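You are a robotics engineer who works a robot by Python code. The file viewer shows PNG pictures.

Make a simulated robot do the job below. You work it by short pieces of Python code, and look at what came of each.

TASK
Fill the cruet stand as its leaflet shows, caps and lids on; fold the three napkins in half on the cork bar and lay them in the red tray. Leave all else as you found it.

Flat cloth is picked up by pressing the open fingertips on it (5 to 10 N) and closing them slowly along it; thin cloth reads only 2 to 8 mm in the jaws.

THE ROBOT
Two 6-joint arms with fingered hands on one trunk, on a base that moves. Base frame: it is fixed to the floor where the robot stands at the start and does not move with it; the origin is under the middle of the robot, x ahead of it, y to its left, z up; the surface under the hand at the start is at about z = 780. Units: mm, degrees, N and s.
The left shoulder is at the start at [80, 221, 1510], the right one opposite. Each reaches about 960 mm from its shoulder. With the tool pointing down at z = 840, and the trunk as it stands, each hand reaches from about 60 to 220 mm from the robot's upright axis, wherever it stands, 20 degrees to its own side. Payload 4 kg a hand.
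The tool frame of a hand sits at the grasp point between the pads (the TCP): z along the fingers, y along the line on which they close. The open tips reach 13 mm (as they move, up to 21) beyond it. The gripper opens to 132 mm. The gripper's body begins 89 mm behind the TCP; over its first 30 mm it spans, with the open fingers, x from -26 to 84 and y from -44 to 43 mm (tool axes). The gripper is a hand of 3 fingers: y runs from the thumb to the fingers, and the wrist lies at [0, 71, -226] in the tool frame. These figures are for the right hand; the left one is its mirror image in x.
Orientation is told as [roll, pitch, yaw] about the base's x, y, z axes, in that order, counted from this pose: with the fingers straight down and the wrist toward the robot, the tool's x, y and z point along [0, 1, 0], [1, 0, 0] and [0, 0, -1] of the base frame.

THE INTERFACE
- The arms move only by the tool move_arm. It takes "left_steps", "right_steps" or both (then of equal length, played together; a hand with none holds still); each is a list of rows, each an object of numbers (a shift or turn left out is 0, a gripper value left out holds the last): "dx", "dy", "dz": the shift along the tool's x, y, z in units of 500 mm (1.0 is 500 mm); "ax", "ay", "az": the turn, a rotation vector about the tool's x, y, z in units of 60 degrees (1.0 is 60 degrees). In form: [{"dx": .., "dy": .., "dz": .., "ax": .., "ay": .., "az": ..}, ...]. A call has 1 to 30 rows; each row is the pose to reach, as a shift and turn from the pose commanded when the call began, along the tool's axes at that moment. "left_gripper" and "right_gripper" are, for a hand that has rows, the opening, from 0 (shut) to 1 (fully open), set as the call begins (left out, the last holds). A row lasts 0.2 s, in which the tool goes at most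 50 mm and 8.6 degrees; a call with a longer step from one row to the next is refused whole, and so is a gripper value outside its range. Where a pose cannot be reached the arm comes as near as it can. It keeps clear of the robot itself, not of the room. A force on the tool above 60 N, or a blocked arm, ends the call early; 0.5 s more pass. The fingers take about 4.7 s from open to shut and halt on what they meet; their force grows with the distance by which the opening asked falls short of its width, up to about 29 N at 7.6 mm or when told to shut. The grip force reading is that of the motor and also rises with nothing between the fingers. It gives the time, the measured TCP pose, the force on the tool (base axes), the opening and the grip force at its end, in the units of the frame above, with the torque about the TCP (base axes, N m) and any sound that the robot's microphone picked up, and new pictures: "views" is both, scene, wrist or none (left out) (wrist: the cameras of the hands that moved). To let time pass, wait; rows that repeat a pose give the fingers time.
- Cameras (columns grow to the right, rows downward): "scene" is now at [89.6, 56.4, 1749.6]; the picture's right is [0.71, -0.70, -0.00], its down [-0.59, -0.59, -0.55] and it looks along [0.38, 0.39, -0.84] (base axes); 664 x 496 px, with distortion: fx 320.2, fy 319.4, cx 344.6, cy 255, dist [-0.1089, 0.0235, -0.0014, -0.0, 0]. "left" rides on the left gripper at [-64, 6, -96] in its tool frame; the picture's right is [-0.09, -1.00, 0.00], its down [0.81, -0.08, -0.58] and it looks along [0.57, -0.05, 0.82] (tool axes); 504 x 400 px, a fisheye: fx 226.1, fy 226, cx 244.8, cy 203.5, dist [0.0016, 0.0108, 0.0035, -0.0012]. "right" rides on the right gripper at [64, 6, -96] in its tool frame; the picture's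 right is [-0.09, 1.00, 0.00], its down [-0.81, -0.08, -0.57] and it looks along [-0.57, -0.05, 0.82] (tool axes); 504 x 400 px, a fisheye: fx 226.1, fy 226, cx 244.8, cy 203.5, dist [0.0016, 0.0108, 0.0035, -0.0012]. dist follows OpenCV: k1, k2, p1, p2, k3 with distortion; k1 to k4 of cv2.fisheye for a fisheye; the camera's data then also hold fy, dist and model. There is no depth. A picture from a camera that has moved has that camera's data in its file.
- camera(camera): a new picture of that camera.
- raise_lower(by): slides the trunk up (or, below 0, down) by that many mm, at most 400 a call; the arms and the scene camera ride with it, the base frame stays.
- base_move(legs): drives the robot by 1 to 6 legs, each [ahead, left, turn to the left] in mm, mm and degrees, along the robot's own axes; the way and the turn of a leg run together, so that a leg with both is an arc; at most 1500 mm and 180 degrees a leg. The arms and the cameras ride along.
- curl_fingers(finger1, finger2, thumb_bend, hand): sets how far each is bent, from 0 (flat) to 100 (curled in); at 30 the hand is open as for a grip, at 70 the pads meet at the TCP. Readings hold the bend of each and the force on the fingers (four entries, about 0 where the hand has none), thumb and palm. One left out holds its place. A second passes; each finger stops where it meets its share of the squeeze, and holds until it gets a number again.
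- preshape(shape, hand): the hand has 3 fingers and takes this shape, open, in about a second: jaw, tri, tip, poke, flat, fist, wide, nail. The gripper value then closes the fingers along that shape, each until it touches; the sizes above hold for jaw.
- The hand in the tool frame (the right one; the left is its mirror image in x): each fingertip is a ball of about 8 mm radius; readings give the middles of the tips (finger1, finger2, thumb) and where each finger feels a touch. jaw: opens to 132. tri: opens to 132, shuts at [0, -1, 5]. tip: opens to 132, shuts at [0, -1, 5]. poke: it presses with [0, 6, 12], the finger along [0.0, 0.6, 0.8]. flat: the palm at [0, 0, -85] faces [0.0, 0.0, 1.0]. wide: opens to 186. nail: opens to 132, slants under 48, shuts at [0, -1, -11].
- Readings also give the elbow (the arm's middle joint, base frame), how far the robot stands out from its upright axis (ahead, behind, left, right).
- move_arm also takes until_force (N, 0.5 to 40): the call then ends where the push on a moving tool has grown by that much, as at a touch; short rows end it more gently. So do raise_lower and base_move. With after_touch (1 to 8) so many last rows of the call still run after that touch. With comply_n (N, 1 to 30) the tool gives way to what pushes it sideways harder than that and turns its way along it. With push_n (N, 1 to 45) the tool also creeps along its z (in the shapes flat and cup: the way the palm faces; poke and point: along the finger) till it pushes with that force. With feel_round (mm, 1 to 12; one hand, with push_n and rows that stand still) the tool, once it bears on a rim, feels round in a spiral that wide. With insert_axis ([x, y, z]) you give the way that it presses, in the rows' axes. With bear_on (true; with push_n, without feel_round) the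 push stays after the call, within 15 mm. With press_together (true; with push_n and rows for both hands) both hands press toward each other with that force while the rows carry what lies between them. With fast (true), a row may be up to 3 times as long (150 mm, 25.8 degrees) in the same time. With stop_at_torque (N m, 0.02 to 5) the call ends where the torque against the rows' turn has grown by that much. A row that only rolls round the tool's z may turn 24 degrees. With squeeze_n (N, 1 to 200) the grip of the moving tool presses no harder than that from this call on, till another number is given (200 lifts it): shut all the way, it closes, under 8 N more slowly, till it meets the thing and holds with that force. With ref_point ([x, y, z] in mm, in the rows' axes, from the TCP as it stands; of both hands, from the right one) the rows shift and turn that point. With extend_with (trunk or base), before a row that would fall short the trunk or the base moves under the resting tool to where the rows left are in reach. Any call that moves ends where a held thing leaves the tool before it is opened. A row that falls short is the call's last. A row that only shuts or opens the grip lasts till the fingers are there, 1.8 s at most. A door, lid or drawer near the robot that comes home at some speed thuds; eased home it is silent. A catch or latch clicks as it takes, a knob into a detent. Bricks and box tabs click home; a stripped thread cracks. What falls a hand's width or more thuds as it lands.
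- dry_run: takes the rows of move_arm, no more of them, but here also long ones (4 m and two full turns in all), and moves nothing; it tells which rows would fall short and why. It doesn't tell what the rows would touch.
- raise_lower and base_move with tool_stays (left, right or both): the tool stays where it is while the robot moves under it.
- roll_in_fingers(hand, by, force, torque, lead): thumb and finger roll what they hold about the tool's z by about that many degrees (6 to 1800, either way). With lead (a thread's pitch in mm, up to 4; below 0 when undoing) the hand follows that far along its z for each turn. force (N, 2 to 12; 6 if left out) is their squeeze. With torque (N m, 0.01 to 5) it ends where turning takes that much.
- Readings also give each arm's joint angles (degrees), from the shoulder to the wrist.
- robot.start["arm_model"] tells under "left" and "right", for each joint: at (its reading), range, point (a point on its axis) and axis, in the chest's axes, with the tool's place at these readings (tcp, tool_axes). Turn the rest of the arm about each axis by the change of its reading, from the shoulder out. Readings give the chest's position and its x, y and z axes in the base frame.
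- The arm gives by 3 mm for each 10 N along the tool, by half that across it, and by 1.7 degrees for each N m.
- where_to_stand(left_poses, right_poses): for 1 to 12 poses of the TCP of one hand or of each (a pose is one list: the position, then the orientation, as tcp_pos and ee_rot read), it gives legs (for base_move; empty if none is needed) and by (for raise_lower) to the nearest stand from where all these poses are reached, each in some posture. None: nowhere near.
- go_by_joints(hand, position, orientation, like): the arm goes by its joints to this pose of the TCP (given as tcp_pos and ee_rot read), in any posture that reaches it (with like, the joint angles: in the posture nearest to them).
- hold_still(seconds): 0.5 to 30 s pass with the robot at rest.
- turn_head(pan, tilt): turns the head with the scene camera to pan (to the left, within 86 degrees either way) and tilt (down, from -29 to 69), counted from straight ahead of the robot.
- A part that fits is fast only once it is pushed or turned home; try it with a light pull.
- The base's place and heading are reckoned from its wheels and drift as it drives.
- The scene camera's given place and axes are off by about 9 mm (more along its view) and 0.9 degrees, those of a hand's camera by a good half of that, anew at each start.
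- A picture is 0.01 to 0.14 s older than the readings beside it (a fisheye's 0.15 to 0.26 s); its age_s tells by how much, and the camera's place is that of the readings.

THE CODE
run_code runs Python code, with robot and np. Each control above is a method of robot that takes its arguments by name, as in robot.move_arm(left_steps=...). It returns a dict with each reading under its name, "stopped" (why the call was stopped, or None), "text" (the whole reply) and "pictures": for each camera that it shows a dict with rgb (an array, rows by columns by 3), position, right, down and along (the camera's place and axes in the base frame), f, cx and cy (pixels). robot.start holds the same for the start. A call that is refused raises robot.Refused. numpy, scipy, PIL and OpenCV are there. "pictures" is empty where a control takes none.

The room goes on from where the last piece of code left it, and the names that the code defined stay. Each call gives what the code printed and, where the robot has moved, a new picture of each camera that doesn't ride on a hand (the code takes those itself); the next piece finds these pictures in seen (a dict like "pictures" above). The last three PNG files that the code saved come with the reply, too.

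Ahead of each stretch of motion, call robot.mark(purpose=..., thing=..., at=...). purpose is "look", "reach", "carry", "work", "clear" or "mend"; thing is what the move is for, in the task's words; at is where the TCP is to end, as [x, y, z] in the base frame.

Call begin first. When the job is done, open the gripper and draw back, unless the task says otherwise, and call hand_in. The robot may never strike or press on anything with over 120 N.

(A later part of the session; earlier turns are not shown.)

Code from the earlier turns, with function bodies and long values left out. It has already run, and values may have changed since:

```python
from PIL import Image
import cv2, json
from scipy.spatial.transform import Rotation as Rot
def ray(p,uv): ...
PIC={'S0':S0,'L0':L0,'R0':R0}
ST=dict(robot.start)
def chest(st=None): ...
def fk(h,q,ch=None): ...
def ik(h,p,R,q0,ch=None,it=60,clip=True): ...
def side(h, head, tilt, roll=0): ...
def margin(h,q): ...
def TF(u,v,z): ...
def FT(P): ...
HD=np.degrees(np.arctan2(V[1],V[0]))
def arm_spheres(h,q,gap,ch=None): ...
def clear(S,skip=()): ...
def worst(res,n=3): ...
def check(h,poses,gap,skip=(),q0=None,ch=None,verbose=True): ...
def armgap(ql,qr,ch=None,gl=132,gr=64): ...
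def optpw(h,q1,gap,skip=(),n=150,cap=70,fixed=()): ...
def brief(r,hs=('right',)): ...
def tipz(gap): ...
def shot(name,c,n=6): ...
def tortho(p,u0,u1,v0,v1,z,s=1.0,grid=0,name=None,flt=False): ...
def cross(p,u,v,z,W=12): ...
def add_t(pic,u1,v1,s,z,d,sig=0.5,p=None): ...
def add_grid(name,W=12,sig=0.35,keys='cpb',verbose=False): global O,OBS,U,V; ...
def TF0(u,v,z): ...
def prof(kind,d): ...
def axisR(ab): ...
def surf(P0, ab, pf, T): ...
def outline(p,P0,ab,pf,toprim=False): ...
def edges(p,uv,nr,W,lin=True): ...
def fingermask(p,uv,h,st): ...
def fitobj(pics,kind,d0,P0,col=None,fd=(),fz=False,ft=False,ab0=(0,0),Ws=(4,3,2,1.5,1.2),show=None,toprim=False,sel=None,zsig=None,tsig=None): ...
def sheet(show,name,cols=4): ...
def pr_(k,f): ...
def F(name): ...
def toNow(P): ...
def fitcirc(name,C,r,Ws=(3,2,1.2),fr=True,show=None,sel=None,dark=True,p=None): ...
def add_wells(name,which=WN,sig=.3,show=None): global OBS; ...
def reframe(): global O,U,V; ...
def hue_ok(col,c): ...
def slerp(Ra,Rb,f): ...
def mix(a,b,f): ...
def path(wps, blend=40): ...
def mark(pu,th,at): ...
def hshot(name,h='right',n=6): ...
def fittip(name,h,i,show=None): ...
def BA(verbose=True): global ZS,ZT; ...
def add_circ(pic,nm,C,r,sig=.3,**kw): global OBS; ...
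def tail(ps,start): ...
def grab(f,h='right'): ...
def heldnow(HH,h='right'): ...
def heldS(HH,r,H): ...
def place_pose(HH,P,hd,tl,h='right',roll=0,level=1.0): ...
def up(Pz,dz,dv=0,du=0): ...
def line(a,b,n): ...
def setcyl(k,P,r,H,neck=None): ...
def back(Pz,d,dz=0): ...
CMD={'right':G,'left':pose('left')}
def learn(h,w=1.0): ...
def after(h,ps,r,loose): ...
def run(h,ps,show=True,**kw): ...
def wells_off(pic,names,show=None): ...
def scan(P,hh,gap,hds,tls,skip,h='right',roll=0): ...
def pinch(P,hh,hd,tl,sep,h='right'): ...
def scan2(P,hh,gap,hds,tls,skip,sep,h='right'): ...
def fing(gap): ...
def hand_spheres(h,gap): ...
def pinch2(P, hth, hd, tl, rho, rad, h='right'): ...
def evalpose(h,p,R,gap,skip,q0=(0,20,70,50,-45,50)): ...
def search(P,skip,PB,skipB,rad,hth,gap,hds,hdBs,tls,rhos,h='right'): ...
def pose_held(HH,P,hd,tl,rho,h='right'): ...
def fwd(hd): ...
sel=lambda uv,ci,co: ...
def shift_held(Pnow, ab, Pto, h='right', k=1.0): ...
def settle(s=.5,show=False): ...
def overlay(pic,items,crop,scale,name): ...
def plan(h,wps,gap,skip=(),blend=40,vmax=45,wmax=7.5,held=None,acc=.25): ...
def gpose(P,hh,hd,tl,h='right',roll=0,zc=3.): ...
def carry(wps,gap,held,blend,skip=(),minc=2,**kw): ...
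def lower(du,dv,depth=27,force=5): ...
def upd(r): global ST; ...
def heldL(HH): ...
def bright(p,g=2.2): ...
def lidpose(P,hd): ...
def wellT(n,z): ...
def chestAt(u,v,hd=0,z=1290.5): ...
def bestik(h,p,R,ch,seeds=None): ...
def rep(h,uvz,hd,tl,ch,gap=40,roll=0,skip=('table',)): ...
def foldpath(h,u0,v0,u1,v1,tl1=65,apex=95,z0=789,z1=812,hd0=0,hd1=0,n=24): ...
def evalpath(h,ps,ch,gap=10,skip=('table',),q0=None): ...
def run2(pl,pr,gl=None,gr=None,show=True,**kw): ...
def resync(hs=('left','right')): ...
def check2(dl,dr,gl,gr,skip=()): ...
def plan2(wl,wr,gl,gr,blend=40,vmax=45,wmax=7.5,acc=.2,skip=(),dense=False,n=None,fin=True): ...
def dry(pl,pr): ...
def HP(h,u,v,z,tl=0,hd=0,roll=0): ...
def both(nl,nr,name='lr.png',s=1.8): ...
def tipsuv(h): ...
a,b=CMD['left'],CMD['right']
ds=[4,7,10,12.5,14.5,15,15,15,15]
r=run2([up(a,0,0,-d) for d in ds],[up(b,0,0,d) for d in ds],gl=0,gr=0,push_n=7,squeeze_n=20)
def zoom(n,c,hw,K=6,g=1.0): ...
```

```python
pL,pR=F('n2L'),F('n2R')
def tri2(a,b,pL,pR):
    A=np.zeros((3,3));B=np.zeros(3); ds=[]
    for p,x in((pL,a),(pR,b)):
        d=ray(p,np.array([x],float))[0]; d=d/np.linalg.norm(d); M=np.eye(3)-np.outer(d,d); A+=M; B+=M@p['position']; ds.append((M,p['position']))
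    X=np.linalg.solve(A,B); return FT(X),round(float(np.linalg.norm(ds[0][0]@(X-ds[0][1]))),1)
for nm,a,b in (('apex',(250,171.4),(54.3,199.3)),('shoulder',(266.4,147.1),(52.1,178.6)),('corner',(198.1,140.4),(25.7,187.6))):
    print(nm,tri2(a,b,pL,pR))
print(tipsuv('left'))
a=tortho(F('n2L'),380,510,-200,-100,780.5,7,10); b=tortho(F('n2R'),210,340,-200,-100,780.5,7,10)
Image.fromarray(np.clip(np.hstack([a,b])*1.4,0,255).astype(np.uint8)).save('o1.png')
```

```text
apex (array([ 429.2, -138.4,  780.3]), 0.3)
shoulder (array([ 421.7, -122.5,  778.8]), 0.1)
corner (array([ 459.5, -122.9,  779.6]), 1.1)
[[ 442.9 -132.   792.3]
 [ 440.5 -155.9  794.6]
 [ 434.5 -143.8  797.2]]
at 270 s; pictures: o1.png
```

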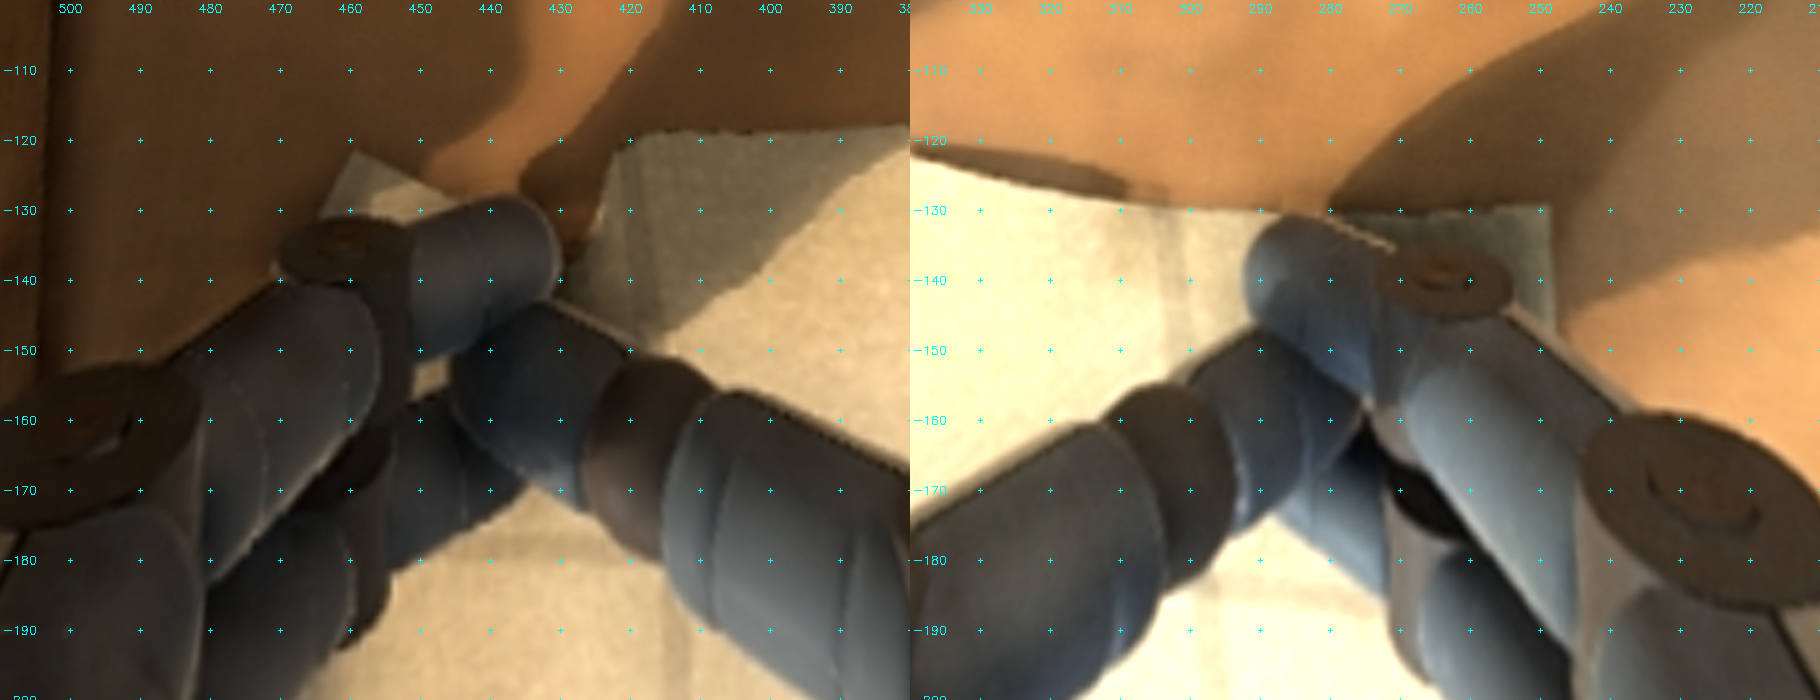

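```python
resync()
mark('mend','cream napkin',TF(278,-148,806))
a,b=CMD['left'],CMD['right']
a=(a[0],side('left',HD,0)); b=(b[0],side('right',HD,0))
r=run2([up(a,5),up(a,11),up(a,16,-1),up(a,18,-2)],[up(b,5),up(b,9),up(b,11),up(b,12)])
settle(); hshot('n3R'); hshot('n3L','left'); both('n3L','n3R'); print(tipsuv('left'),tipsuv('right'))
Image.fromarray(np.hstack([zoom('n3L',(255,185),(90,60),6,1.6),zoom('n3R',(50,215),(50,60),6,1.6)])).save('z1.png')
```

```text
t=271.2 stopped=None
 left: uvz [ 430.3 -146.5  811.5] rot [0.0, -0.1, 80.3] F [-0.5, 0.2, -0.3] M [-0.05, -0.1, 0.02] gap 3.6 grip 3.0 tips [[-12.1, 10.3, 4.2], [12.3, 13.4, 4.7], [0.3, 2.6, 0.1]] ff [0.0, 0.0, 0.0, 0.0, 0.0, 0.0] q [-8.0, 32.4, 0.0, 71.4, 39.6, -95.3, 105.0]
 right: uvz [ 288.3 -146.2  805. ] rot [-0.2, 0.0, -99.5] F [0.7, -1.0, -0.4] M [0.16, 0.1, 0.01] gap 0.0 grip 2.7 tips [[11.8, 4.3, 5.7], [-12.2, 5.4, 5.3], [-0.9, -2.2, 2.0]] ff [0.0, 0.0, 0.1, 0.0, 0.0, 0.1] q [-7.8, 32.6, 0.0, 70.0, 39.8, -95.0, 103.7] 
 ["left joints allow a turn about the tool's z of: [40.0, -60.0]", "right joints allow a turn about the tool's z of: [60.0, -40.0]"]
 cmd left [ 429.8 -146.2  812.9] [-0.  -0.  80.3]
 cmd right [ 287.3 -146.4  808. ] [  0.    0.  -99.7]
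[[ 439.4 -134.2  806.8]
 [ 444.6 -158.7  805.8]
 [ 425.6 -146.8  807.6]] [[ 285.4 -134.1  800.5]
 [ 282.7 -158.3  799.7]
 [ 291.2 -146.2  803. ]]
at 272 s; pictures: scene, lr.png, z1.png
```

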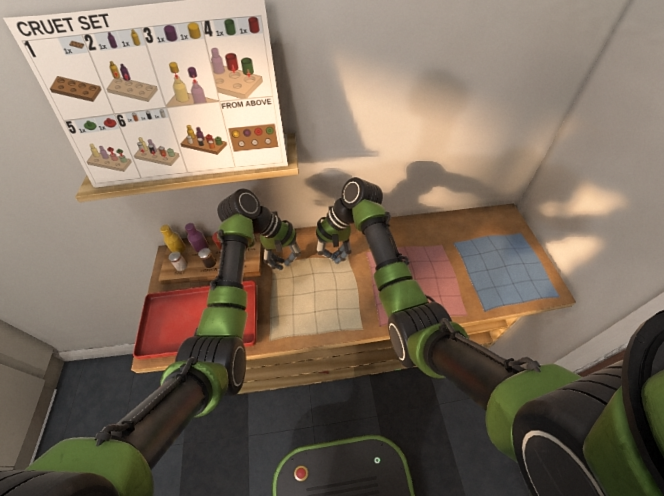

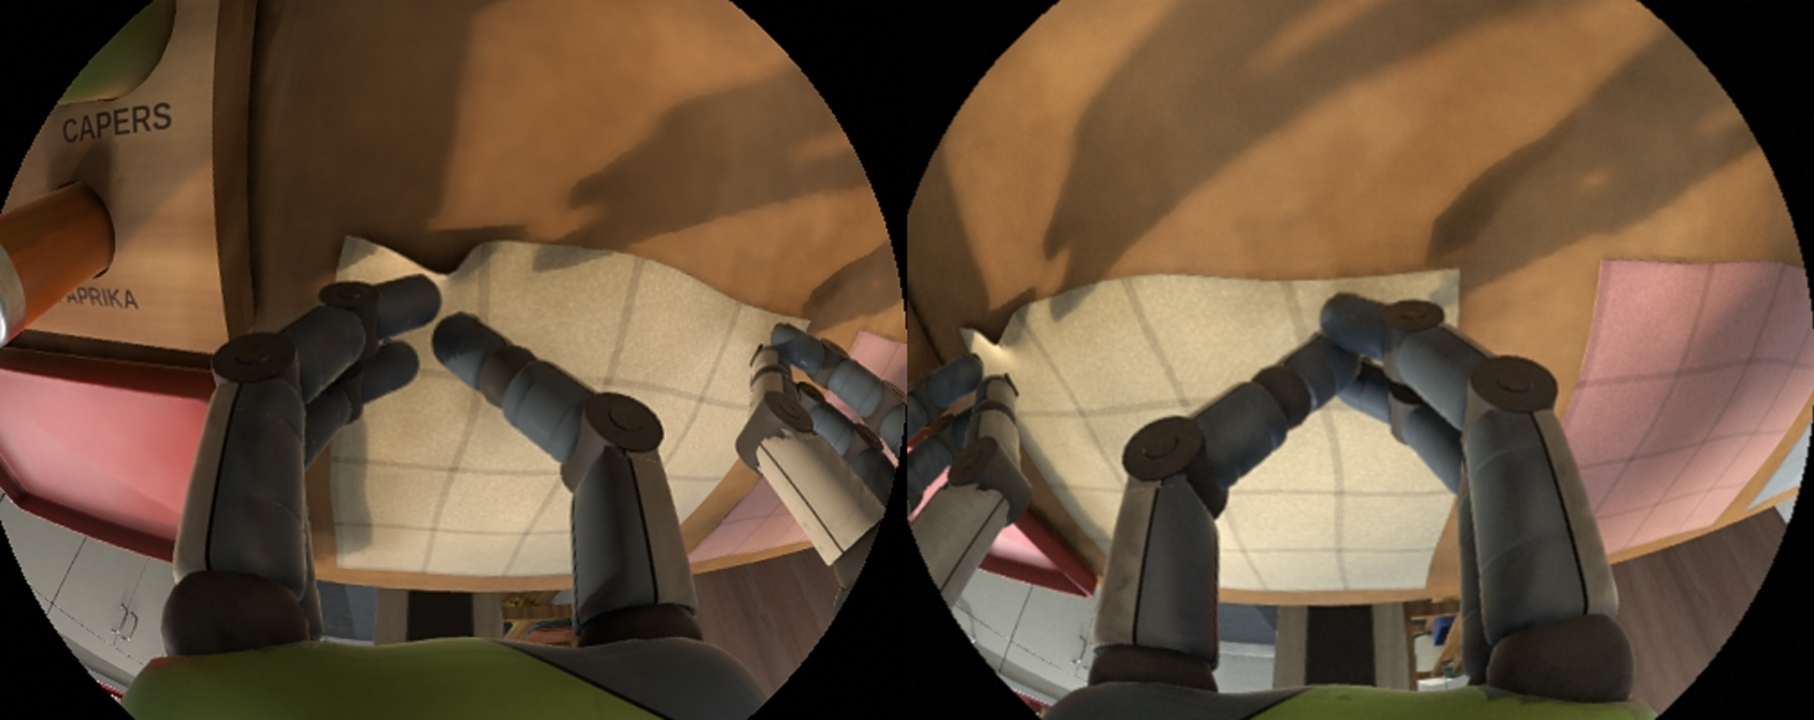

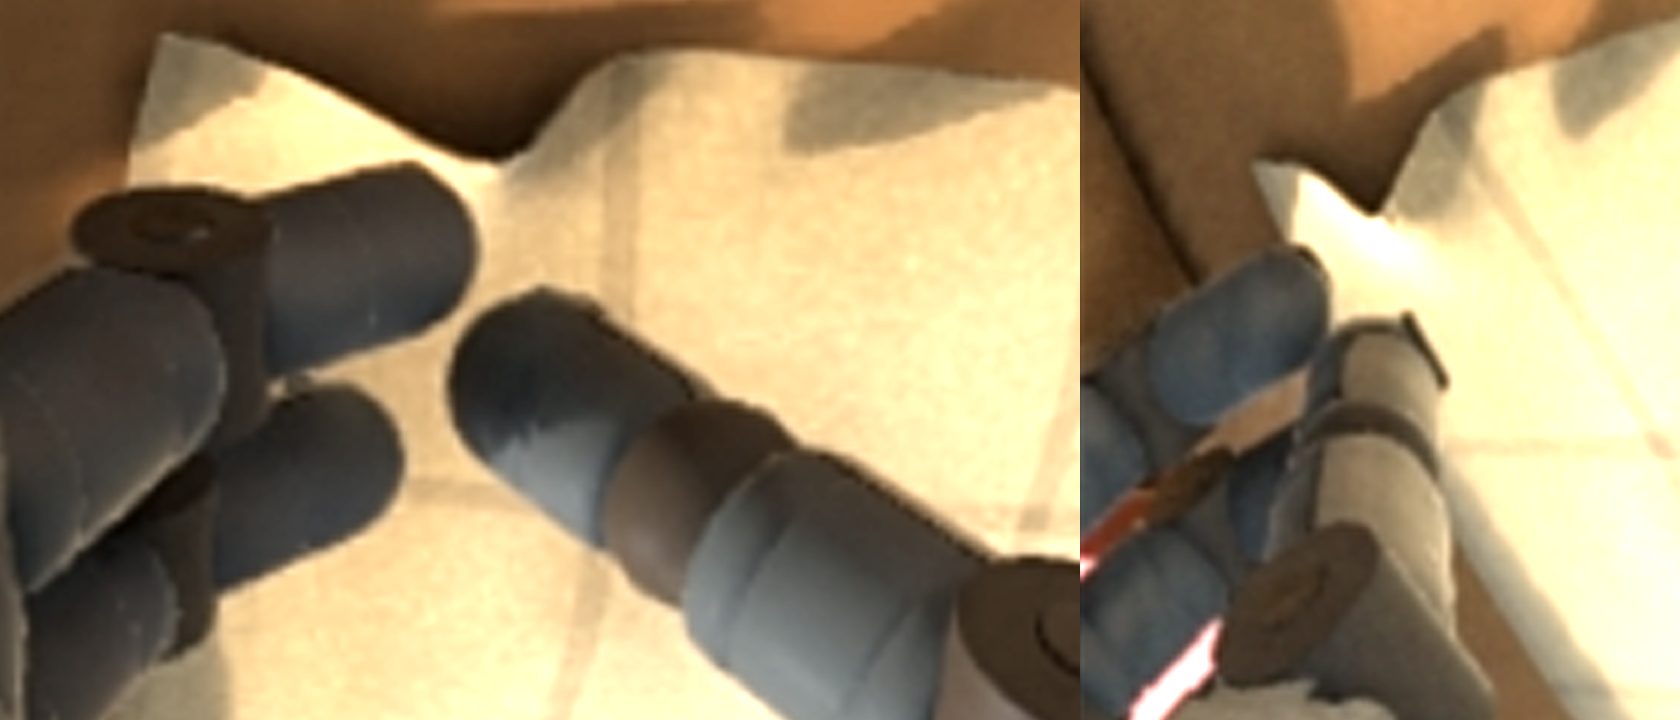

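```python
shot('S2b','scene',10)
print(tri2((246.7,152.5),(49.7,191.2),F('n3L'),F('n3R')), tri2((192,130.5),(29,182),F('n3L'),F('n3R')))
a=tortho(F('S2b'),210,510,-400,-100,780.5,3,25); b=tortho(F('S2a'),210,510,-400,-100,780.5,3,25)
Image.fromarray(np.hstack([a,b])).save('o1.png')
a=tortho(F('n3L'),210,510,-400,-100,780.5,3,25); b=tortho(F('n3R'),210,510,-400,-100,780.5,3,25)
Image.fromarray(np.hstack([a,b])).save('o2.png')
Image.fromarray(np.hstack([zoom('n1L',(465,225),(40,40),10,1.3),zoom('n1R',(35,225),(40,40),10,1.3)])).save('z1.png')
```

```text
(array([ 432.4, -132.5,  789.8]), 0.6) (array([ 466.9, -124.3,  781. ]), 0.8)
at 272 s; pictures: o1.png, o2.png, z1.png
```

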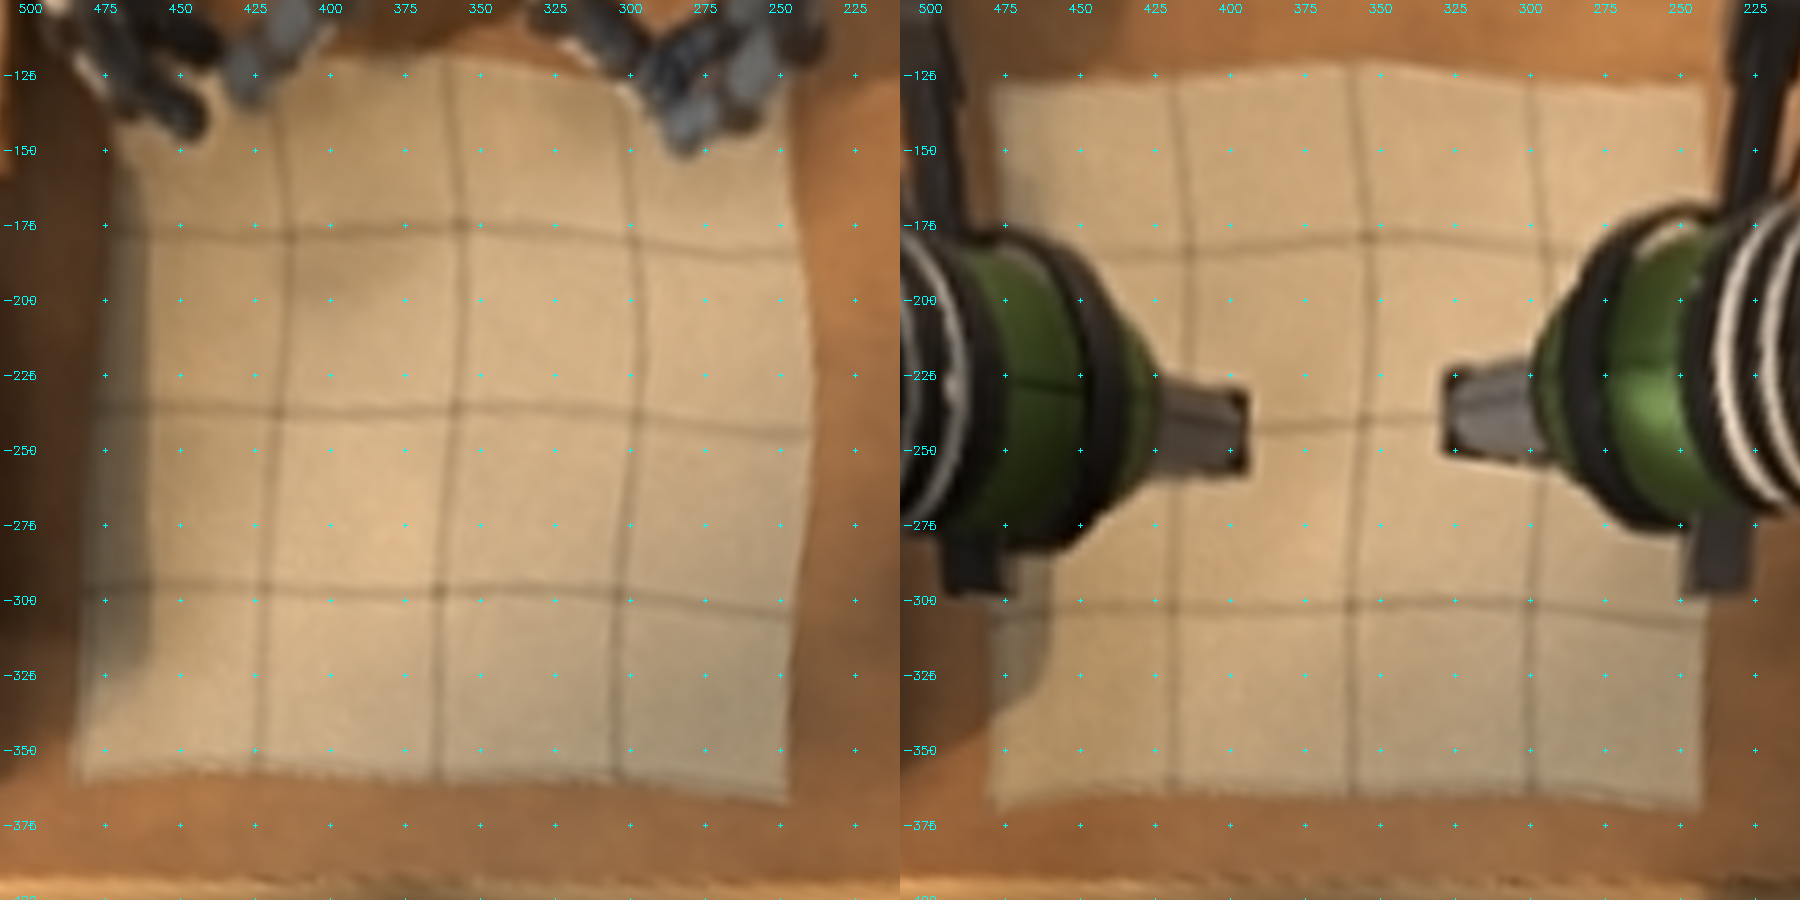

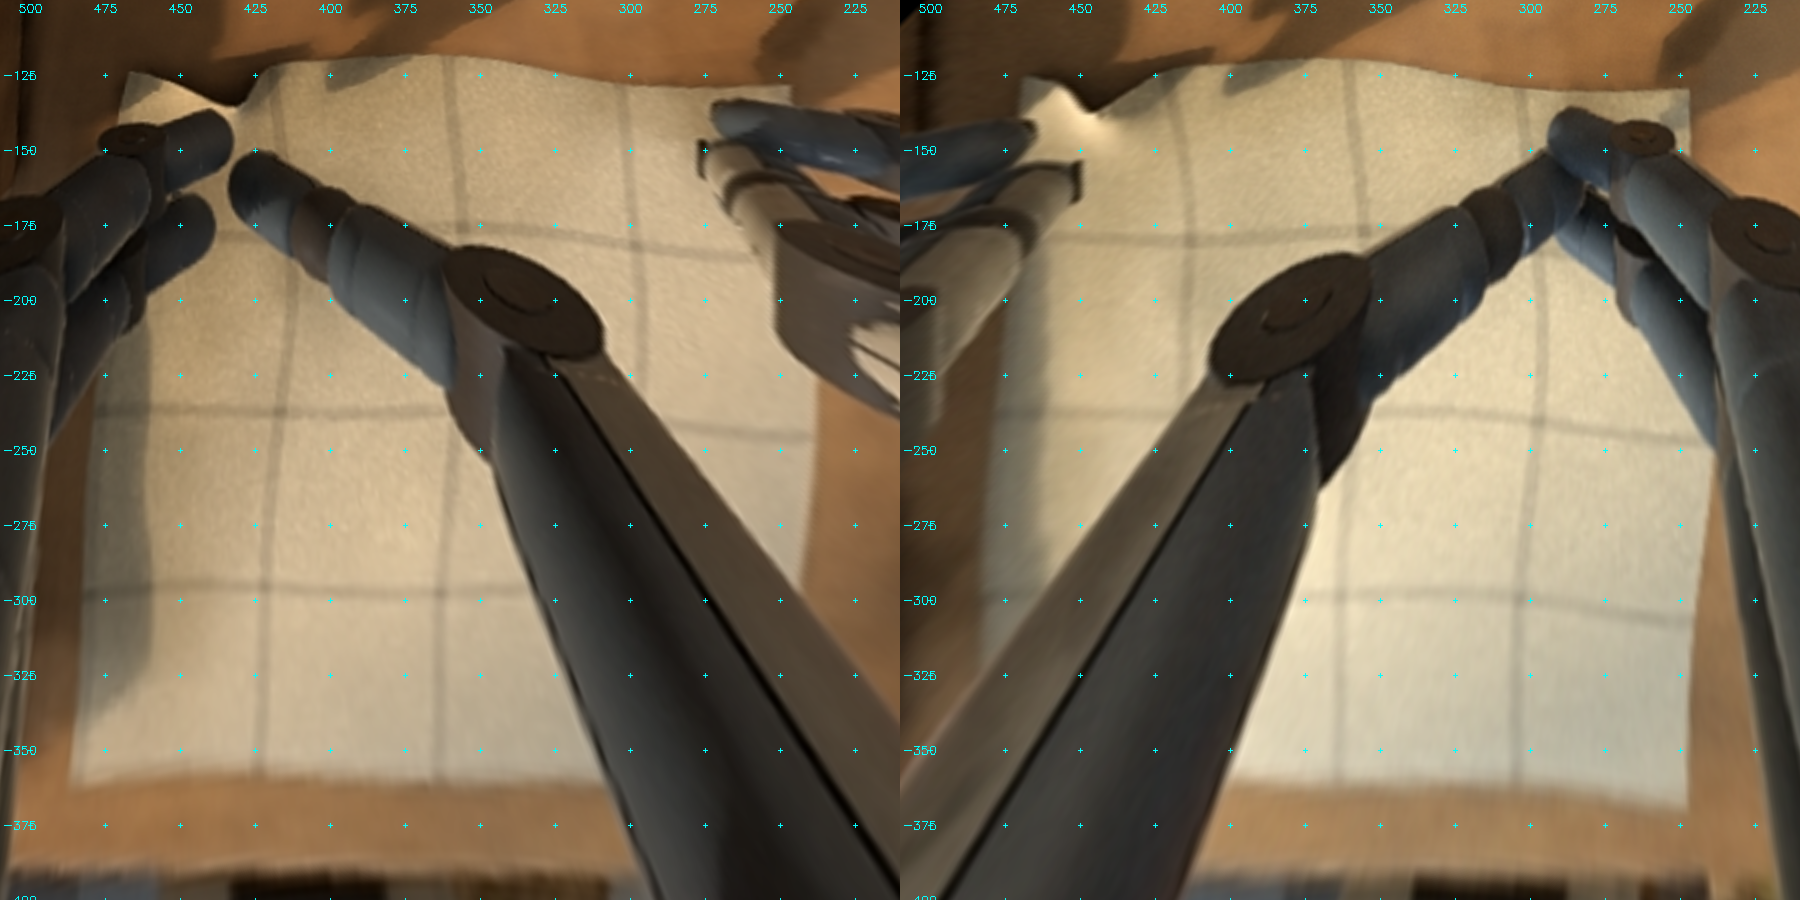

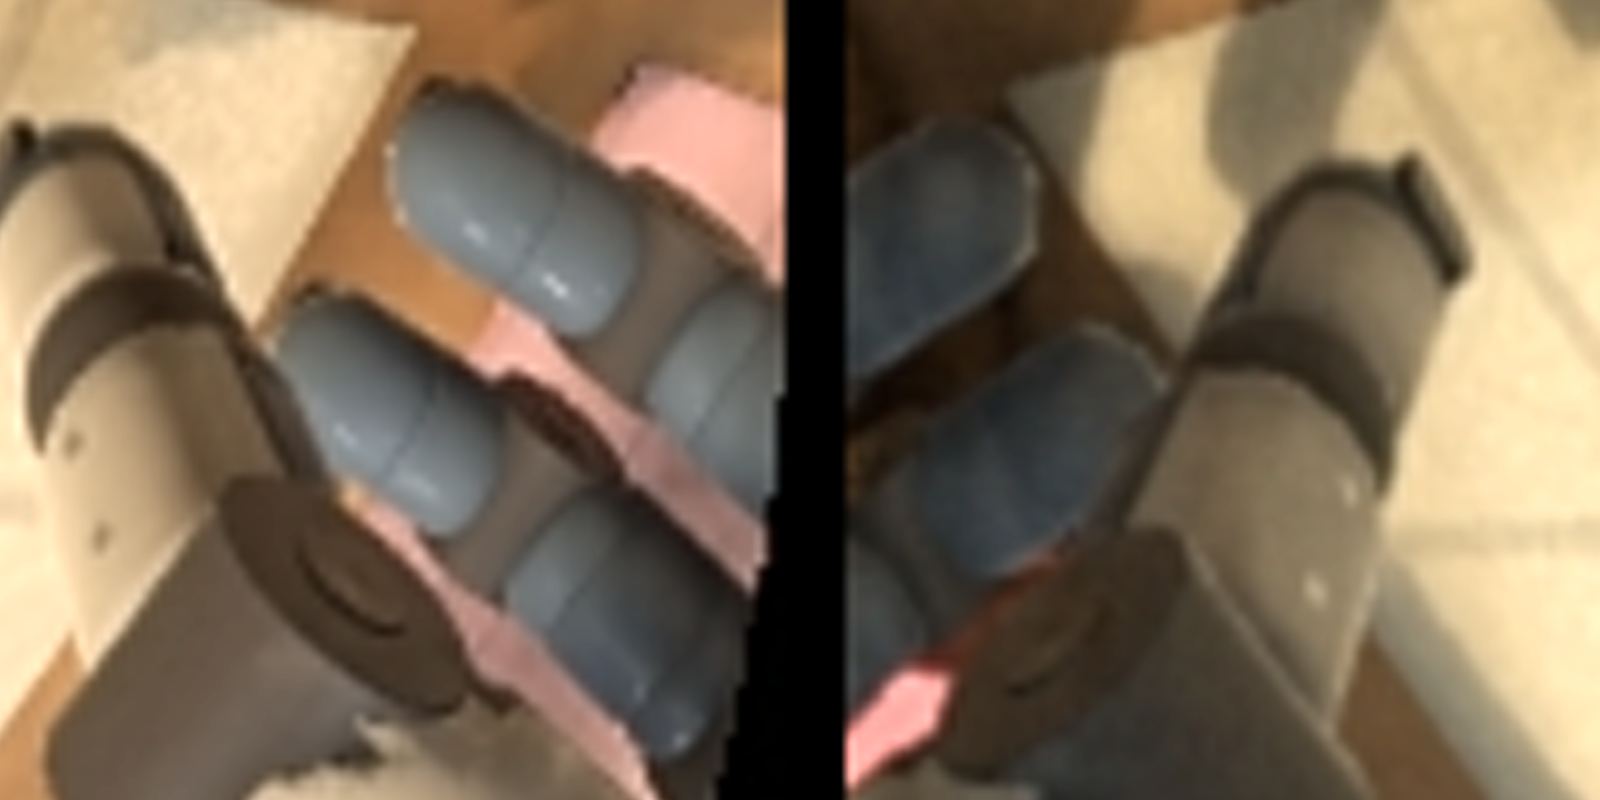

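```python
def front(tl=0,yaw=0,roll=0):
    t=np.radians(tl); R=np.c_[[0,1,0],[np.cos(t),0,np.sin(t)],[np.sin(t),0,-np.cos(t)]]
    return Rot.from_euler('z',HD+yaw,degrees=True).as_matrix()@Rot.from_euler('x',roll,degrees=True).as_matrix()@R
def FP(u,v,z,tl=0,yaw=0): return (TF(u,v,z),front(tl,yaw))
seq=[(-243,830,5),(-243,795,0),(-250,890,20),(-335,805,45),(-260,935,35),(-205,880,25),(-290,812,40)]
for yaw in (0,180):
  for bv in (-680,-730,-800):
    for z in (1290,1400,1470,1530,1580):
        ch=chestAt(360,bv-4,0,z); s=f'yaw{yaw} {bv} {z}: '
        ps=[(TF(260,v,zz),front(tl)@Rot.from_euler('z',yaw,degrees=True).as_matrix()) for v,zz,tl in seq]
        for q0 in ([(-15,20,60,10,-90,10)] if yaw==0 else [(-15,20,60,10,-40,165),(-15,20,60,-150,40,-20),(-15,20,60,150,40,20),(-15,20,60,10,-40,-165)]):
            Q,em,W=evalpath('right',ps,ch,skip=('table','tray'),q0=q0)
            if em<30 or yaw==0: s+=f"e{em:.0f} m{min(margin('right',q) for q in Q):.0f} el{Q[:,2].min():.0f} j6 {Q[:,4].round().astype(int).tolist()} q1 {Q[1].round().astype(int).tolist()} | "
        print(s)
```

```text
yaw0 -680 1290: e312 m0 el110 j6 [-115, -115, -115, -105, -115, -115, -115] q1 [-12, 13, 110, 23, -115, 31] | 
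yaw0 -680 1400: e133 m0 el86 j6 [-115, -115, -115, -86, -115, -115, -95] q1 [-15, 9, 86, 13, -115, 21] | 
yaw0 -680 1470: e50 m0 el70 j6 [-115, -115, -115, -75, -112, -114, -84] q1 [-15, 11, 70, 11, -115, 17] | 
yaw0 -680 1530: e0 m3 el53 j6 [-112, -108, -111, -65, -102, -104, -74] q1 [-15, 16, 53, 10, -108, 15] | 
yaw0 -680 1580: e0 m13 el28 j6 [-102, -92, -102, -57, -93, -95, -66] q1 [-15, 25, 28, 10, -92, 12] | 
yaw0 -730 1290: e283 m0 el98 j6 [-115, -115, -115, -107, -115, -115, -115] q1 [-12, 20, 98, 19, -115, 26] | 
yaw0 -730 1400: e118 m0 el75 j6 [-115, -115, -115, -88, -115, -115, -97] q1 [-13, 17, 75, 11, -115, 18] | 
yaw0 -730 1470: e35 m0 el57 j6 [-115, -115, -115, -77, -112, -113, -85] q1 [-14, 20, 57, 10, -115, 15] | 
yaw0 -730 1530: e0 m5 el34 j6 [-109, -101, -110, -67, -102, -102, -75] q1 [-14, 28, 34, 9, -101, 12] | 
yaw0 -730 1580: e1422 m0 el2 j6 [-97, -81, 98, 115, 92, 58, 55] q1 [-14, 40, 2, 8, -81, 9] | 
yaw0 -800 1290: e233 m0 el78 j6 [-115, -115, -115, -109, -115, -115, -115] q1 [-11, 30, 78, 13, -115, 20] | 
yaw0 -800 1400: e88 m0 el53 j6 [-115, -115, -115, -90, -115, -115, -97] q1 [-12, 31, 53, 9, -115, 14] | 
yaw0 -800 1470: e14 m0 el23 j6 [-114, -102, -115, -78, -111, -109, -86] q1 [-12, 40, 23, 8, -102, 11] | 
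yaw0 -800 1530: e36 m8 el26 j6 [-97, -100, -107, -68, -101, -98, -75] q1 [-12, 35, 26, 7, -100, 10] | 
yaw0 -800 1580: e71 m17 el22 j6 [-92, -95, -98, -58, -93, -88, -65] q1 [-12, 34, 22, 7, -95, 10] | 
yaw180 -680 1290: e10 m0 el123 j6 [77, 77, 69, 65, 59, 60, 48] q1 [-22, -9, 123, 164, 77, 21] | e0 m1 el123 j6 [-77, -77, -69, -65, -59, -60, -48] q1 [-22, -9, 123, -14, -77, -159] | 
yaw180 -680 1400: e0 m0 el104 j6 [59, 59, 51, 65, 45, 43, 46] q1 [-22, -11, 107, 164, 59, 26] | e0 m17 el104 j6 [-59, -59, -51, -65, -45, -43, -46] q1 [-22, -11, 107, -16, -59, -154] | 
yaw180 -680 1470: e0 m3 el88 j6 [48, 48, 42, 66, 39, 34, 47] q1 [-22, -10, 94, 161, 48, 30] | e0 m22 el88 j6 [-48, -48, -42, -66, -39, -35, -47] q1 [-22, -10, 94, -19, -48, -150] | 
yaw180 -680 1530: e0 m7 el71 j6 [39, 38, 35, 68, 37, 28, 49] q1 [-22, -7, 81, 157, 38, 36] | e0 m28 el71 j6 [-39, -38, -35, -68, -37, -28, -49] q1 [-22, -7, 81, -23, -38, -144] | 
yaw180 -680 1580: e0 m13 el52 j6 [31, 30, 30, 71, 36, 25, 53] q1 [-22, -3, 67, 151, 30, 43] | e0 m35 el52 j6 [-31, -30, -30, -71, -36, -25, -53] q1 [-22, -3, 67, -29, -30, -137] | 
yaw180 -730 1290: e21 m0 el116 j6 [77, 76, 69, 48, 56, 59, 39] q1 [-19, -2, 116, 164, 76, 18] | e0 m6 el116 j6 [-77, -76, -69, -48, -57, -59, -39] q1 [-19, -2, 116, -12, -76, -162] | 
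yaw180 -730 1400: e11 m0 el100 j6 [58, 58, 50, 49, 41, 42, 35] q1 [-19, -4, 100, 164, 58, 22] | e0 m14 el100 j6 [-58, -58, -50, -49, -41, -42, -35] q1 [-19, -4, 100, -14, -58, -158] | 
yaw180 -730 1470: e0 m1 el86 j6 [47, 47, 40, 51, 34, 33, 37] q1 [-19, -3, 87, 163, 47, 26] | e0 m18 el86 j6 [-47, -47, -40, -51, -34, -33, -37] q1 [-19, -3, 87, -17, -47, -154] | 
yaw180 -730 1530: e0 m4 el69 j6 [38, 37, 32, 55, 30, 25, 40] q1 [-19, 0, 73, 160, 37, 31] | e0 m23 el69 j6 [-38, -37, -32, -55, -30, -25, -40] q1 [-19, 0, 73, -21, -37, -149] | 
yaw180 -730 1580: e0 m11 el49 j6 [29, 27, 27, 61, 29, 21, 46] q1 [-19, 4, 58, 153, 27, 39] | e0 m31 el49 j6 [-29, -27, -27, -61, -29, -21, -46] q1 [-19, 4, 58, -27, -27, -141] | 
yaw180 -800 1290: e0 m7 el104 j6 [-74, -74, -67, -34, -55, -57, -33] q1 [-16, 8, 104, -11, -74, -165] | 
yaw180 -800 1400: e23 m0 el88 j6 [57, 56, 49, 34, 38, 40, 26] q1 [-16, 6, 88, 164, 56, 19] | e0 m11 el88 j6 [-57, -56, -49, -34, -38, -40, -26] q1 [-16, 6, 88, -12, -56, -161] | 
yaw180 -800 1470: e8 m0 el75 j6 [45, 44, 39, 39, 29, 30, 28] q1 [-16, 8, 75, 164, 44, 23] | e0 m15 el75 j6 [-45, -44, -39, -39, -29, -30, -28] q1 [-16, 8, 75, -15, -44, -157] | 
yaw180 -800 1530: e0 m3 el59 j6 [35, 33, 30, 45, 24, 22, 33] q1 [-16, 11, 59, 161, 33, 28] | e0 m20 el59 j6 [-35, -33, -30, -45, -24, -22, -33] q1 [-16, 11, 59, -19, -33, -152] | 
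yaw180 -800 1580: e0 m12 el39 j6 [26, 21, 23, 54, 22, 17, 41] q1 [-16, 18, 39, 151, 21, 40] | e0 m26 el39 j6 [-26, -21, -23, -54, -22, -17, -41] q1 [-16, 18, 39, -29, -21, -140] |
at 272 s; pictures: none, as the robot has not moved
```

```python
RZ180=Rot.from_euler('z',180,degrees=True).as_matrix()
def BP(u,v,z,tl=0,yaw=0): return (TF(u,v,z),front(tl,yaw)@RZ180)
seq=[(-243,830,5),(-243,795,0),(-250,890,15),(-335,812,35),(-260,935,25)]
for off in (180,220,260):
  for bv in (-700,-750,-800):
    for z in (1290,1400,1480):
        ch=chestAt(360+off,bv-4,0,z); s=f'off{off} {bv} {z}: '; QQ=[]
        for h,u,q0 in (('left',460,(-35,20,60,-30,-60,-140)),('right',260,(10,20,60,15,-60,160))):
            Q,em,W=evalpath(h,[BP(u,v,zz,tl) for v,zz,tl in seq],ch,skip=('table',),q0=q0); QQ.append(Q)
            s+=f"{h[0]} e{em:.0f} m{min(margin(h,q) for q in Q):.0f} j6 {np.abs(Q[:,4]).min():.0f} q1 {Q[1].round().astype(int).tolist()} q3 {Q[3].round().astype(int).tolist()} {worst(W,1)}| "
        print(s,round(min(armgap(a,b,ch,80,80) for a,b in zip(*QQ))))
tortho(F('S2b'),-700,1900,-1000,100,0,.6,100,'o2.png')
```

```text
off180 -700 1290: l e0 m24 j6 77 q1 [-45, 10, 102, -27, -82, -138] q3 [-72, -9, 112, -71, -77, -108] [('tray', 34)]| r e2 m0 j6 37 q1 [12, -8, 122, 8, -75, 169] q3 [34, -43, 134, 63, -37, 113] [('shelf', 154)]|  78
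off180 -700 1400: l e0 m35 j6 67 q1 [-45, 8, 86, -30, -67, -130] q3 [-72, -8, 93, -76, -72, -90] [('tray', 34)]| r e0 m6 j6 33 q1 [12, -11, 106, 9, -57, 166] q3 [34, -39, 113, 86, -33, 85] [('shelf', 154)]|  88
off180 -700 1480: l e0 m34 j6 54 q1 [-45, 10, 70, -34, -54, -121] q3 [-73, -4, 75, -81, -69, -75] [('tray', 34)]| r e0 m9 j6 33 q1 [12, -9, 91, 11, -43, 163] q3 [34, -33, 96, 104, -34, 64] [('shelf', 154)]|  86
off180 -750 1290: l e0 m29 j6 70 q1 [-41, 15, 95, -25, -79, -141] q3 [-64, -6, 110, -68, -70, -111] [('tray', 34)]| r e0 m2 j6 31 q1 [10, -1, 115, 7, -75, 170] q3 [24, -35, 130, 49, -31, 129] [('shelf', 154)]|  85
off180 -750 1400: l e0 m39 j6 63 q1 [-41, 14, 78, -28, -63, -133] q3 [-64, -5, 91, -76, -64, -92] [('tray', 34)]| r e0 m4 j6 23 q1 [10, -3, 99, 8, -57, 168] q3 [24, -32, 110, 79, -23, 95] [('shelf', 154)]|  88
off180 -750 1480: l e0 m43 j6 50 q1 [-41, 17, 61, -33, -50, -124] q3 [-64, -1, 72, -83, -61, -76] [('tray', 34)]| r e0 m7 j6 24 q1 [10, -2, 84, 10, -43, 165] q3 [24, -27, 93, 107, -24, 65] [('shelf', 154)]|  91
off180 -800 1290: l e0 m28 j6 63 q1 [-37, 21, 86, -24, -75, -143] q3 [-57, -2, 106, -65, -63, -114] [('tray', 34)]| r e0 m1 j6 30 q1 [9, 7, 106, 6, -73, 171] q3 [18, -27, 126, 37, -30, 142] [('shelf', 154)]|  85
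off180 -800 1400: l e0 m37 j6 57 q1 [-37, 20, 69, -27, -59, -135] q3 [-57, -2, 87, -75, -57, -94] [('tray', 34)]| r e0 m3 j6 19 q1 [9, 4, 90, 7, -55, 169] q3 [18, -25, 107, 68, -19, 108] [('shelf', 154)]|  87
off180 -800 1480: l e0 m46 j6 44 q1 [-37, 25, 48, -33, -44, -125] q3 [-57, 3, 68, -85, -55, -76] [('tray', 34)]| r e0 m6 j6 18 q1 [9, 6, 75, 9, -42, 166] q3 [18, -21, 89, 107, -18, 67] [('shelf', 154)]|  90
off220 -700 1290: l e0 m29 j6 79 q1 [-49, 14, 96, -29, -83, -135] q3 [-74, -3, 106, -71, -79, -107] [('tray', 34)]| r e0 m2 j6 51 q1 [19, -7, 121, 12, -76, 162] q3 [47, -38, 132, 67, -51, 108] [('shelf', 154)]|  50
off220 -700 1400: l e0 m33 j6 67 q1 [-49, 12, 80, -31, -67, -126] q3 [-74, -2, 87, -76, -74, -89] [('tray', 34)]| r e0 m14 j6 46 q1 [19, -9, 105, 14, -58, 158] q3 [47, -35, 112, 81, -46, 86] [('shelf', 154)]|  61
off220 -700 1480: l e0 m33 j6 55 q1 [-49, 15, 63, -36, -55, -116] q3 [-74, 2, 69, -80, -71, -74] [('tray', 34)]| r e0 m19 j6 40 q1 [19, -8, 90, 17, -45, 153] q3 [48, -30, 95, 93, -45, 70] [('shelf', 154)]|  61
off220 -750 1290: l e0 m33 j6 72 q1 [-44, 19, 89, -27, -79, -137] q3 [-67, -1, 104, -69, -72, -110] [('tray', 34)]| r e0 m8 j6 42 q1 [16, 1, 113, 11, -76, 164] q3 [36, -32, 129, 58, -42, 120] [('shelf', 154)]|  73
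off220 -750 1400: l e0 m40 j6 63 q1 [-44, 18, 72, -30, -63, -128] q3 [-67, 0, 85, -76, -67, -91] [('tray', 34)]| r e0 m12 j6 35 q1 [16, -2, 97, 12, -58, 160] q3 [36, -29, 109, 78, -35, 94] [('shelf', 154)]|  83
off220 -750 1480: l e0 m40 j6 50 q1 [-44, 22, 52, -36, -50, -118] q3 [-67, 5, 65, -83, -64, -75] [('tray', 34)]| r e0 m16 j6 35 q1 [16, 0, 82, 15, -44, 156] q3 [36, -25, 92, 96, -35, 72] [('shelf', 154)]|  82
off220 -800 1290: l e0 m31 j6 66 q1 [-41, 25, 80, -26, -74, -139] q3 [-60, 3, 100, -67, -66, -112] [('tray', 34)]| r e0 m6 j6 38 q1 [15, 8, 105, 10, -74, 166] q3 [28, -25, 125, 48, -38, 131] [('shelf', 154)]|  86
off220 -800 1400: l e0 m42 j6 58 q1 [-41, 25, 62, -29, -58, -130] q3 [-60, 4, 80, -76, -60, -92] [('tray', 34)]| r e0 m10 j6 28 q1 [15, 6, 89, 11, -56, 162] q3 [28, -23, 105, 73, -28, 102] [('shelf', 154)]|  89
off220 -800 1480: l e0 m35 j6 43 q1 [-41, 32, 37, -38, -43, -117] q3 [-60, 9, 60, -85, -57, -74] [('tray', 34)]| r e0 m14 j6 27 q1 [15, 8, 73, 14, -42, 158] q3 [28, -19, 88, 97, -27, 74] [('shelf', 154)]|  93
off260 -700 1290: l e0 m29 j6 80 q1 [-52, 19, 90, -30, -82, -131] q3 [-76, 3, 100, -72, -80, -106] [('tray', 34)]| r e0 m5 j6 60 q1 [25, -4, 119, 16, -78, 156] q3 [56, -33, 129, 68, -60, 107] [('shelf', 154)]|  22
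off260 -700 1400: l e0 m31 j6 67 q1 [-52, 18, 73, -33, -67, -122] q3 [-76, 4, 81, -76, -75, -88] [('tray', 34)]| r e0 m19 j6 55 q1 [25, -7, 103, 18, -60, 150] q3 [56, -30, 109, 79, -55, 87] [('shelf', 154)]|  34
off260 -700 1480: l e0 m31 j6 54 q1 [-52, 21, 54, -38, -54, -111] q3 [-76, 8, 60, -80, -72, -72] [('tray', 34)]| r e0 m27 j6 46 q1 [25, -5, 88, 22, -47, 145] q3 [57, -25, 92, 88, -54, 72] [('shelf', 154)]|  40
off260 -750 1290: l e0 m33 j6 74 q1 [-47, 24, 82, -29, -78, -134] q3 [-69, 5, 97, -70, -74, -108] [('tray', 34)]| r e0 m11 j6 50 q1 [22, 3, 111, 14, -76, 159] q3 [45, -27, 126, 62, -50, 116] [('shelf', 154)]|  55
off260 -750 1400: l e0 m38 j6 62 q1 [-47, 24, 64, -32, -62, -124] q3 [-69, 6, 78, -76, -68, -89] [('tray', 34)]| r e0 m18 j6 44 q1 [22, 0, 95, 16, -59, 154] q3 [45, -25, 107, 77, -44, 93] [('shelf', 154)]|  65
off260 -750 1480: l e0 m38 j6 48 q1 [-47, 29, 41, -39, -48, -111] q3 [-69, 11, 57, -83, -65, -72] [('tray', 34)]| r e0 m23 j6 43 q1 [22, 2, 80, 20, -46, 149] q3 [45, -21, 90, 91, -43, 75] [('shelf', 154)]|  64
off260 -800 1290: l e0 m35 j6 68 q1 [-44, 30, 73, -27, -73, -135] q3 [-63, 8, 93, -68, -68, -109] [('tray', 34)]| r e0 m11 j6 45 q1 [20, 9, 103, 13, -74, 161] q3 [36, -21, 122, 55, -45, 124] [('shelf', 154)]|  71
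off260 -800 1400: l e0 m44 j6 57 q1 [-44, 31, 52, -32, -57, -125] q3 [-63, 9, 73, -77, -62, -90] [('tray', 34)]| r e0 m16 j6 37 q1 [20, 7, 87, 15, -57, 156] q3 [36, -20, 103, 74, -37, 99] [('shelf', 154)]|  80
off260 -800 1480: l e6 m16 j6 38 q1 [-44, 42, 18, -45, -38, -105] q3 [-63, 15, 51, -86, -60, -71] [('tray', 33)]| r e0 m21 j6 35 q1 [20, 9, 70, 18, -43, 151] q3 [37, -16, 86, 92, -35, 76] [('shelf', 154)]|  78
at 272 s; pictures: o2.png
```

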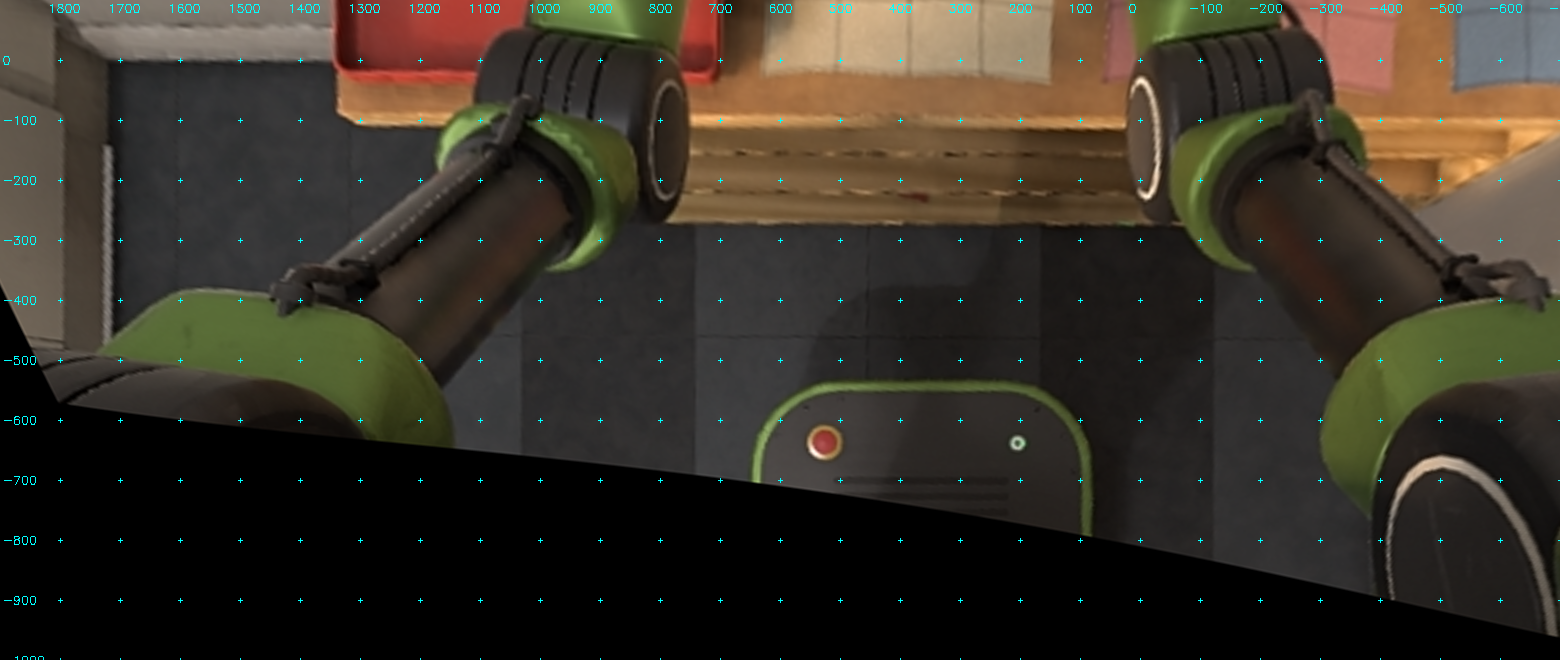

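```python
ch=chest()
RDY_R=BP(10,-262,880,12); RDY_L=BP(208,-262,880,12)
pl,pr=plan2([HP('left',428,-165,845,8),HP('left',400,-290,905,25)],[HP('right',280,-160,850,4),RDY_R],60,60,blend=40,wmax=8.2,acc=.15,skip=('table',))
dry(pl,pr)
qa=check('left',pl,60,verbose=False)[-1]; qr=check('right',pr,60,verbose=False)[-1]
qb,e=ik('left',*RDY_L,(-44,30,85,-27,-80,-135)); print(qa.round(),qb.round(),e,qr.round())
for f in np.linspace(0,1,11):
    q=qa+(qb-qa)*f; print(round(f,1),FT(fk('left',q)[0]),worst(clear(arm_spheres('left',q,80)),3),round(armgap(q,qr,None,80,80)))
```

```text
left 41 rows; ik err 0.0 clear [('shelf', 13), ('stand', 22), ('leaf', 29), ('tray', 40)] q end [-18.0, 4.0, 126.0, 30.0, -93.0, 112.0] min|j6| 93.0 margin 18 max dq 2.2
right 41 rows; ik err 0.0 clear [('wall', 58), ('shelf', 93), ('leaf', 121), ('stand', 154)] q end [21.0, 4.0, 122.0, 17.0, -76.0, 162.0] min|j6| 76.0 margin 10 max dq 2.8
 arm gap 9.9
 rows 15
every row is in reach
left fingertips at the last pose, as now bent (base frame): [[489.0, 331.0, 904.0], [468.0, 340.0, 894.0], [476.0, 319.0, 900.0]]
right fingertips at the last pose, as now bent (base frame): [[432.0, -76.0, 872.0], [434.0, -52.0, 872.0], [439.0, -65.0, 876.0]]
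[-18.   4. 126.  30. -93. 112.] [ -47.   23.   94.  -36.  -79. -138.] 4.815148652201419e-05 [ 21.   4. 122.  17. -76. 162.]
0.0 [ 399.  -292.6  907.7] [('tray', 103), ('table', 111), ('shelf', 134)] 291
0.1 [ 388.5 -243.1  923.1] [('shelf', 116), ('table', 120), ('tray', 130)] 284
0.2 [ 362.1 -206.   945.6] [('shelf', 114), ('table', 129), ('leaf', 131)] 254
0.3 [ 321.9 -185.2  966.5] [('shelf', 83), ('leaf', 105), ('table', 139)] 217
0.4 [ 273.8 -181.4  978.1] [('shelf', 89), ('leaf', 116), ('table', 141)] 184
0.5 [ 226.4 -192.3  975.4] [('shelf', 133), ('table', 139), ('leaf', 162)] 168
0.6 [ 188.7 -212.6  958.2] [('table', 131), ('shelf', 154), ('leaf', 178)] 114
0.7 [ 167.9 -235.5  931.1] [('table', 116), ('shelf', 159), ('leaf', 185)] 90
0.8 [ 166.7 -254.1  902.5] [('table', 101), ('shelf', 167), ('leaf', 194)] 97
0.9 [ 182.6 -263.6  882.5] [('table', 84), ('shelf', 177), ('tray', 204)] 113
1.0 [ 208. -262.  880.] [('table', 78), ('shelf', 180), ('wall', 205)] 86
at 272 s; pictures: scene
```

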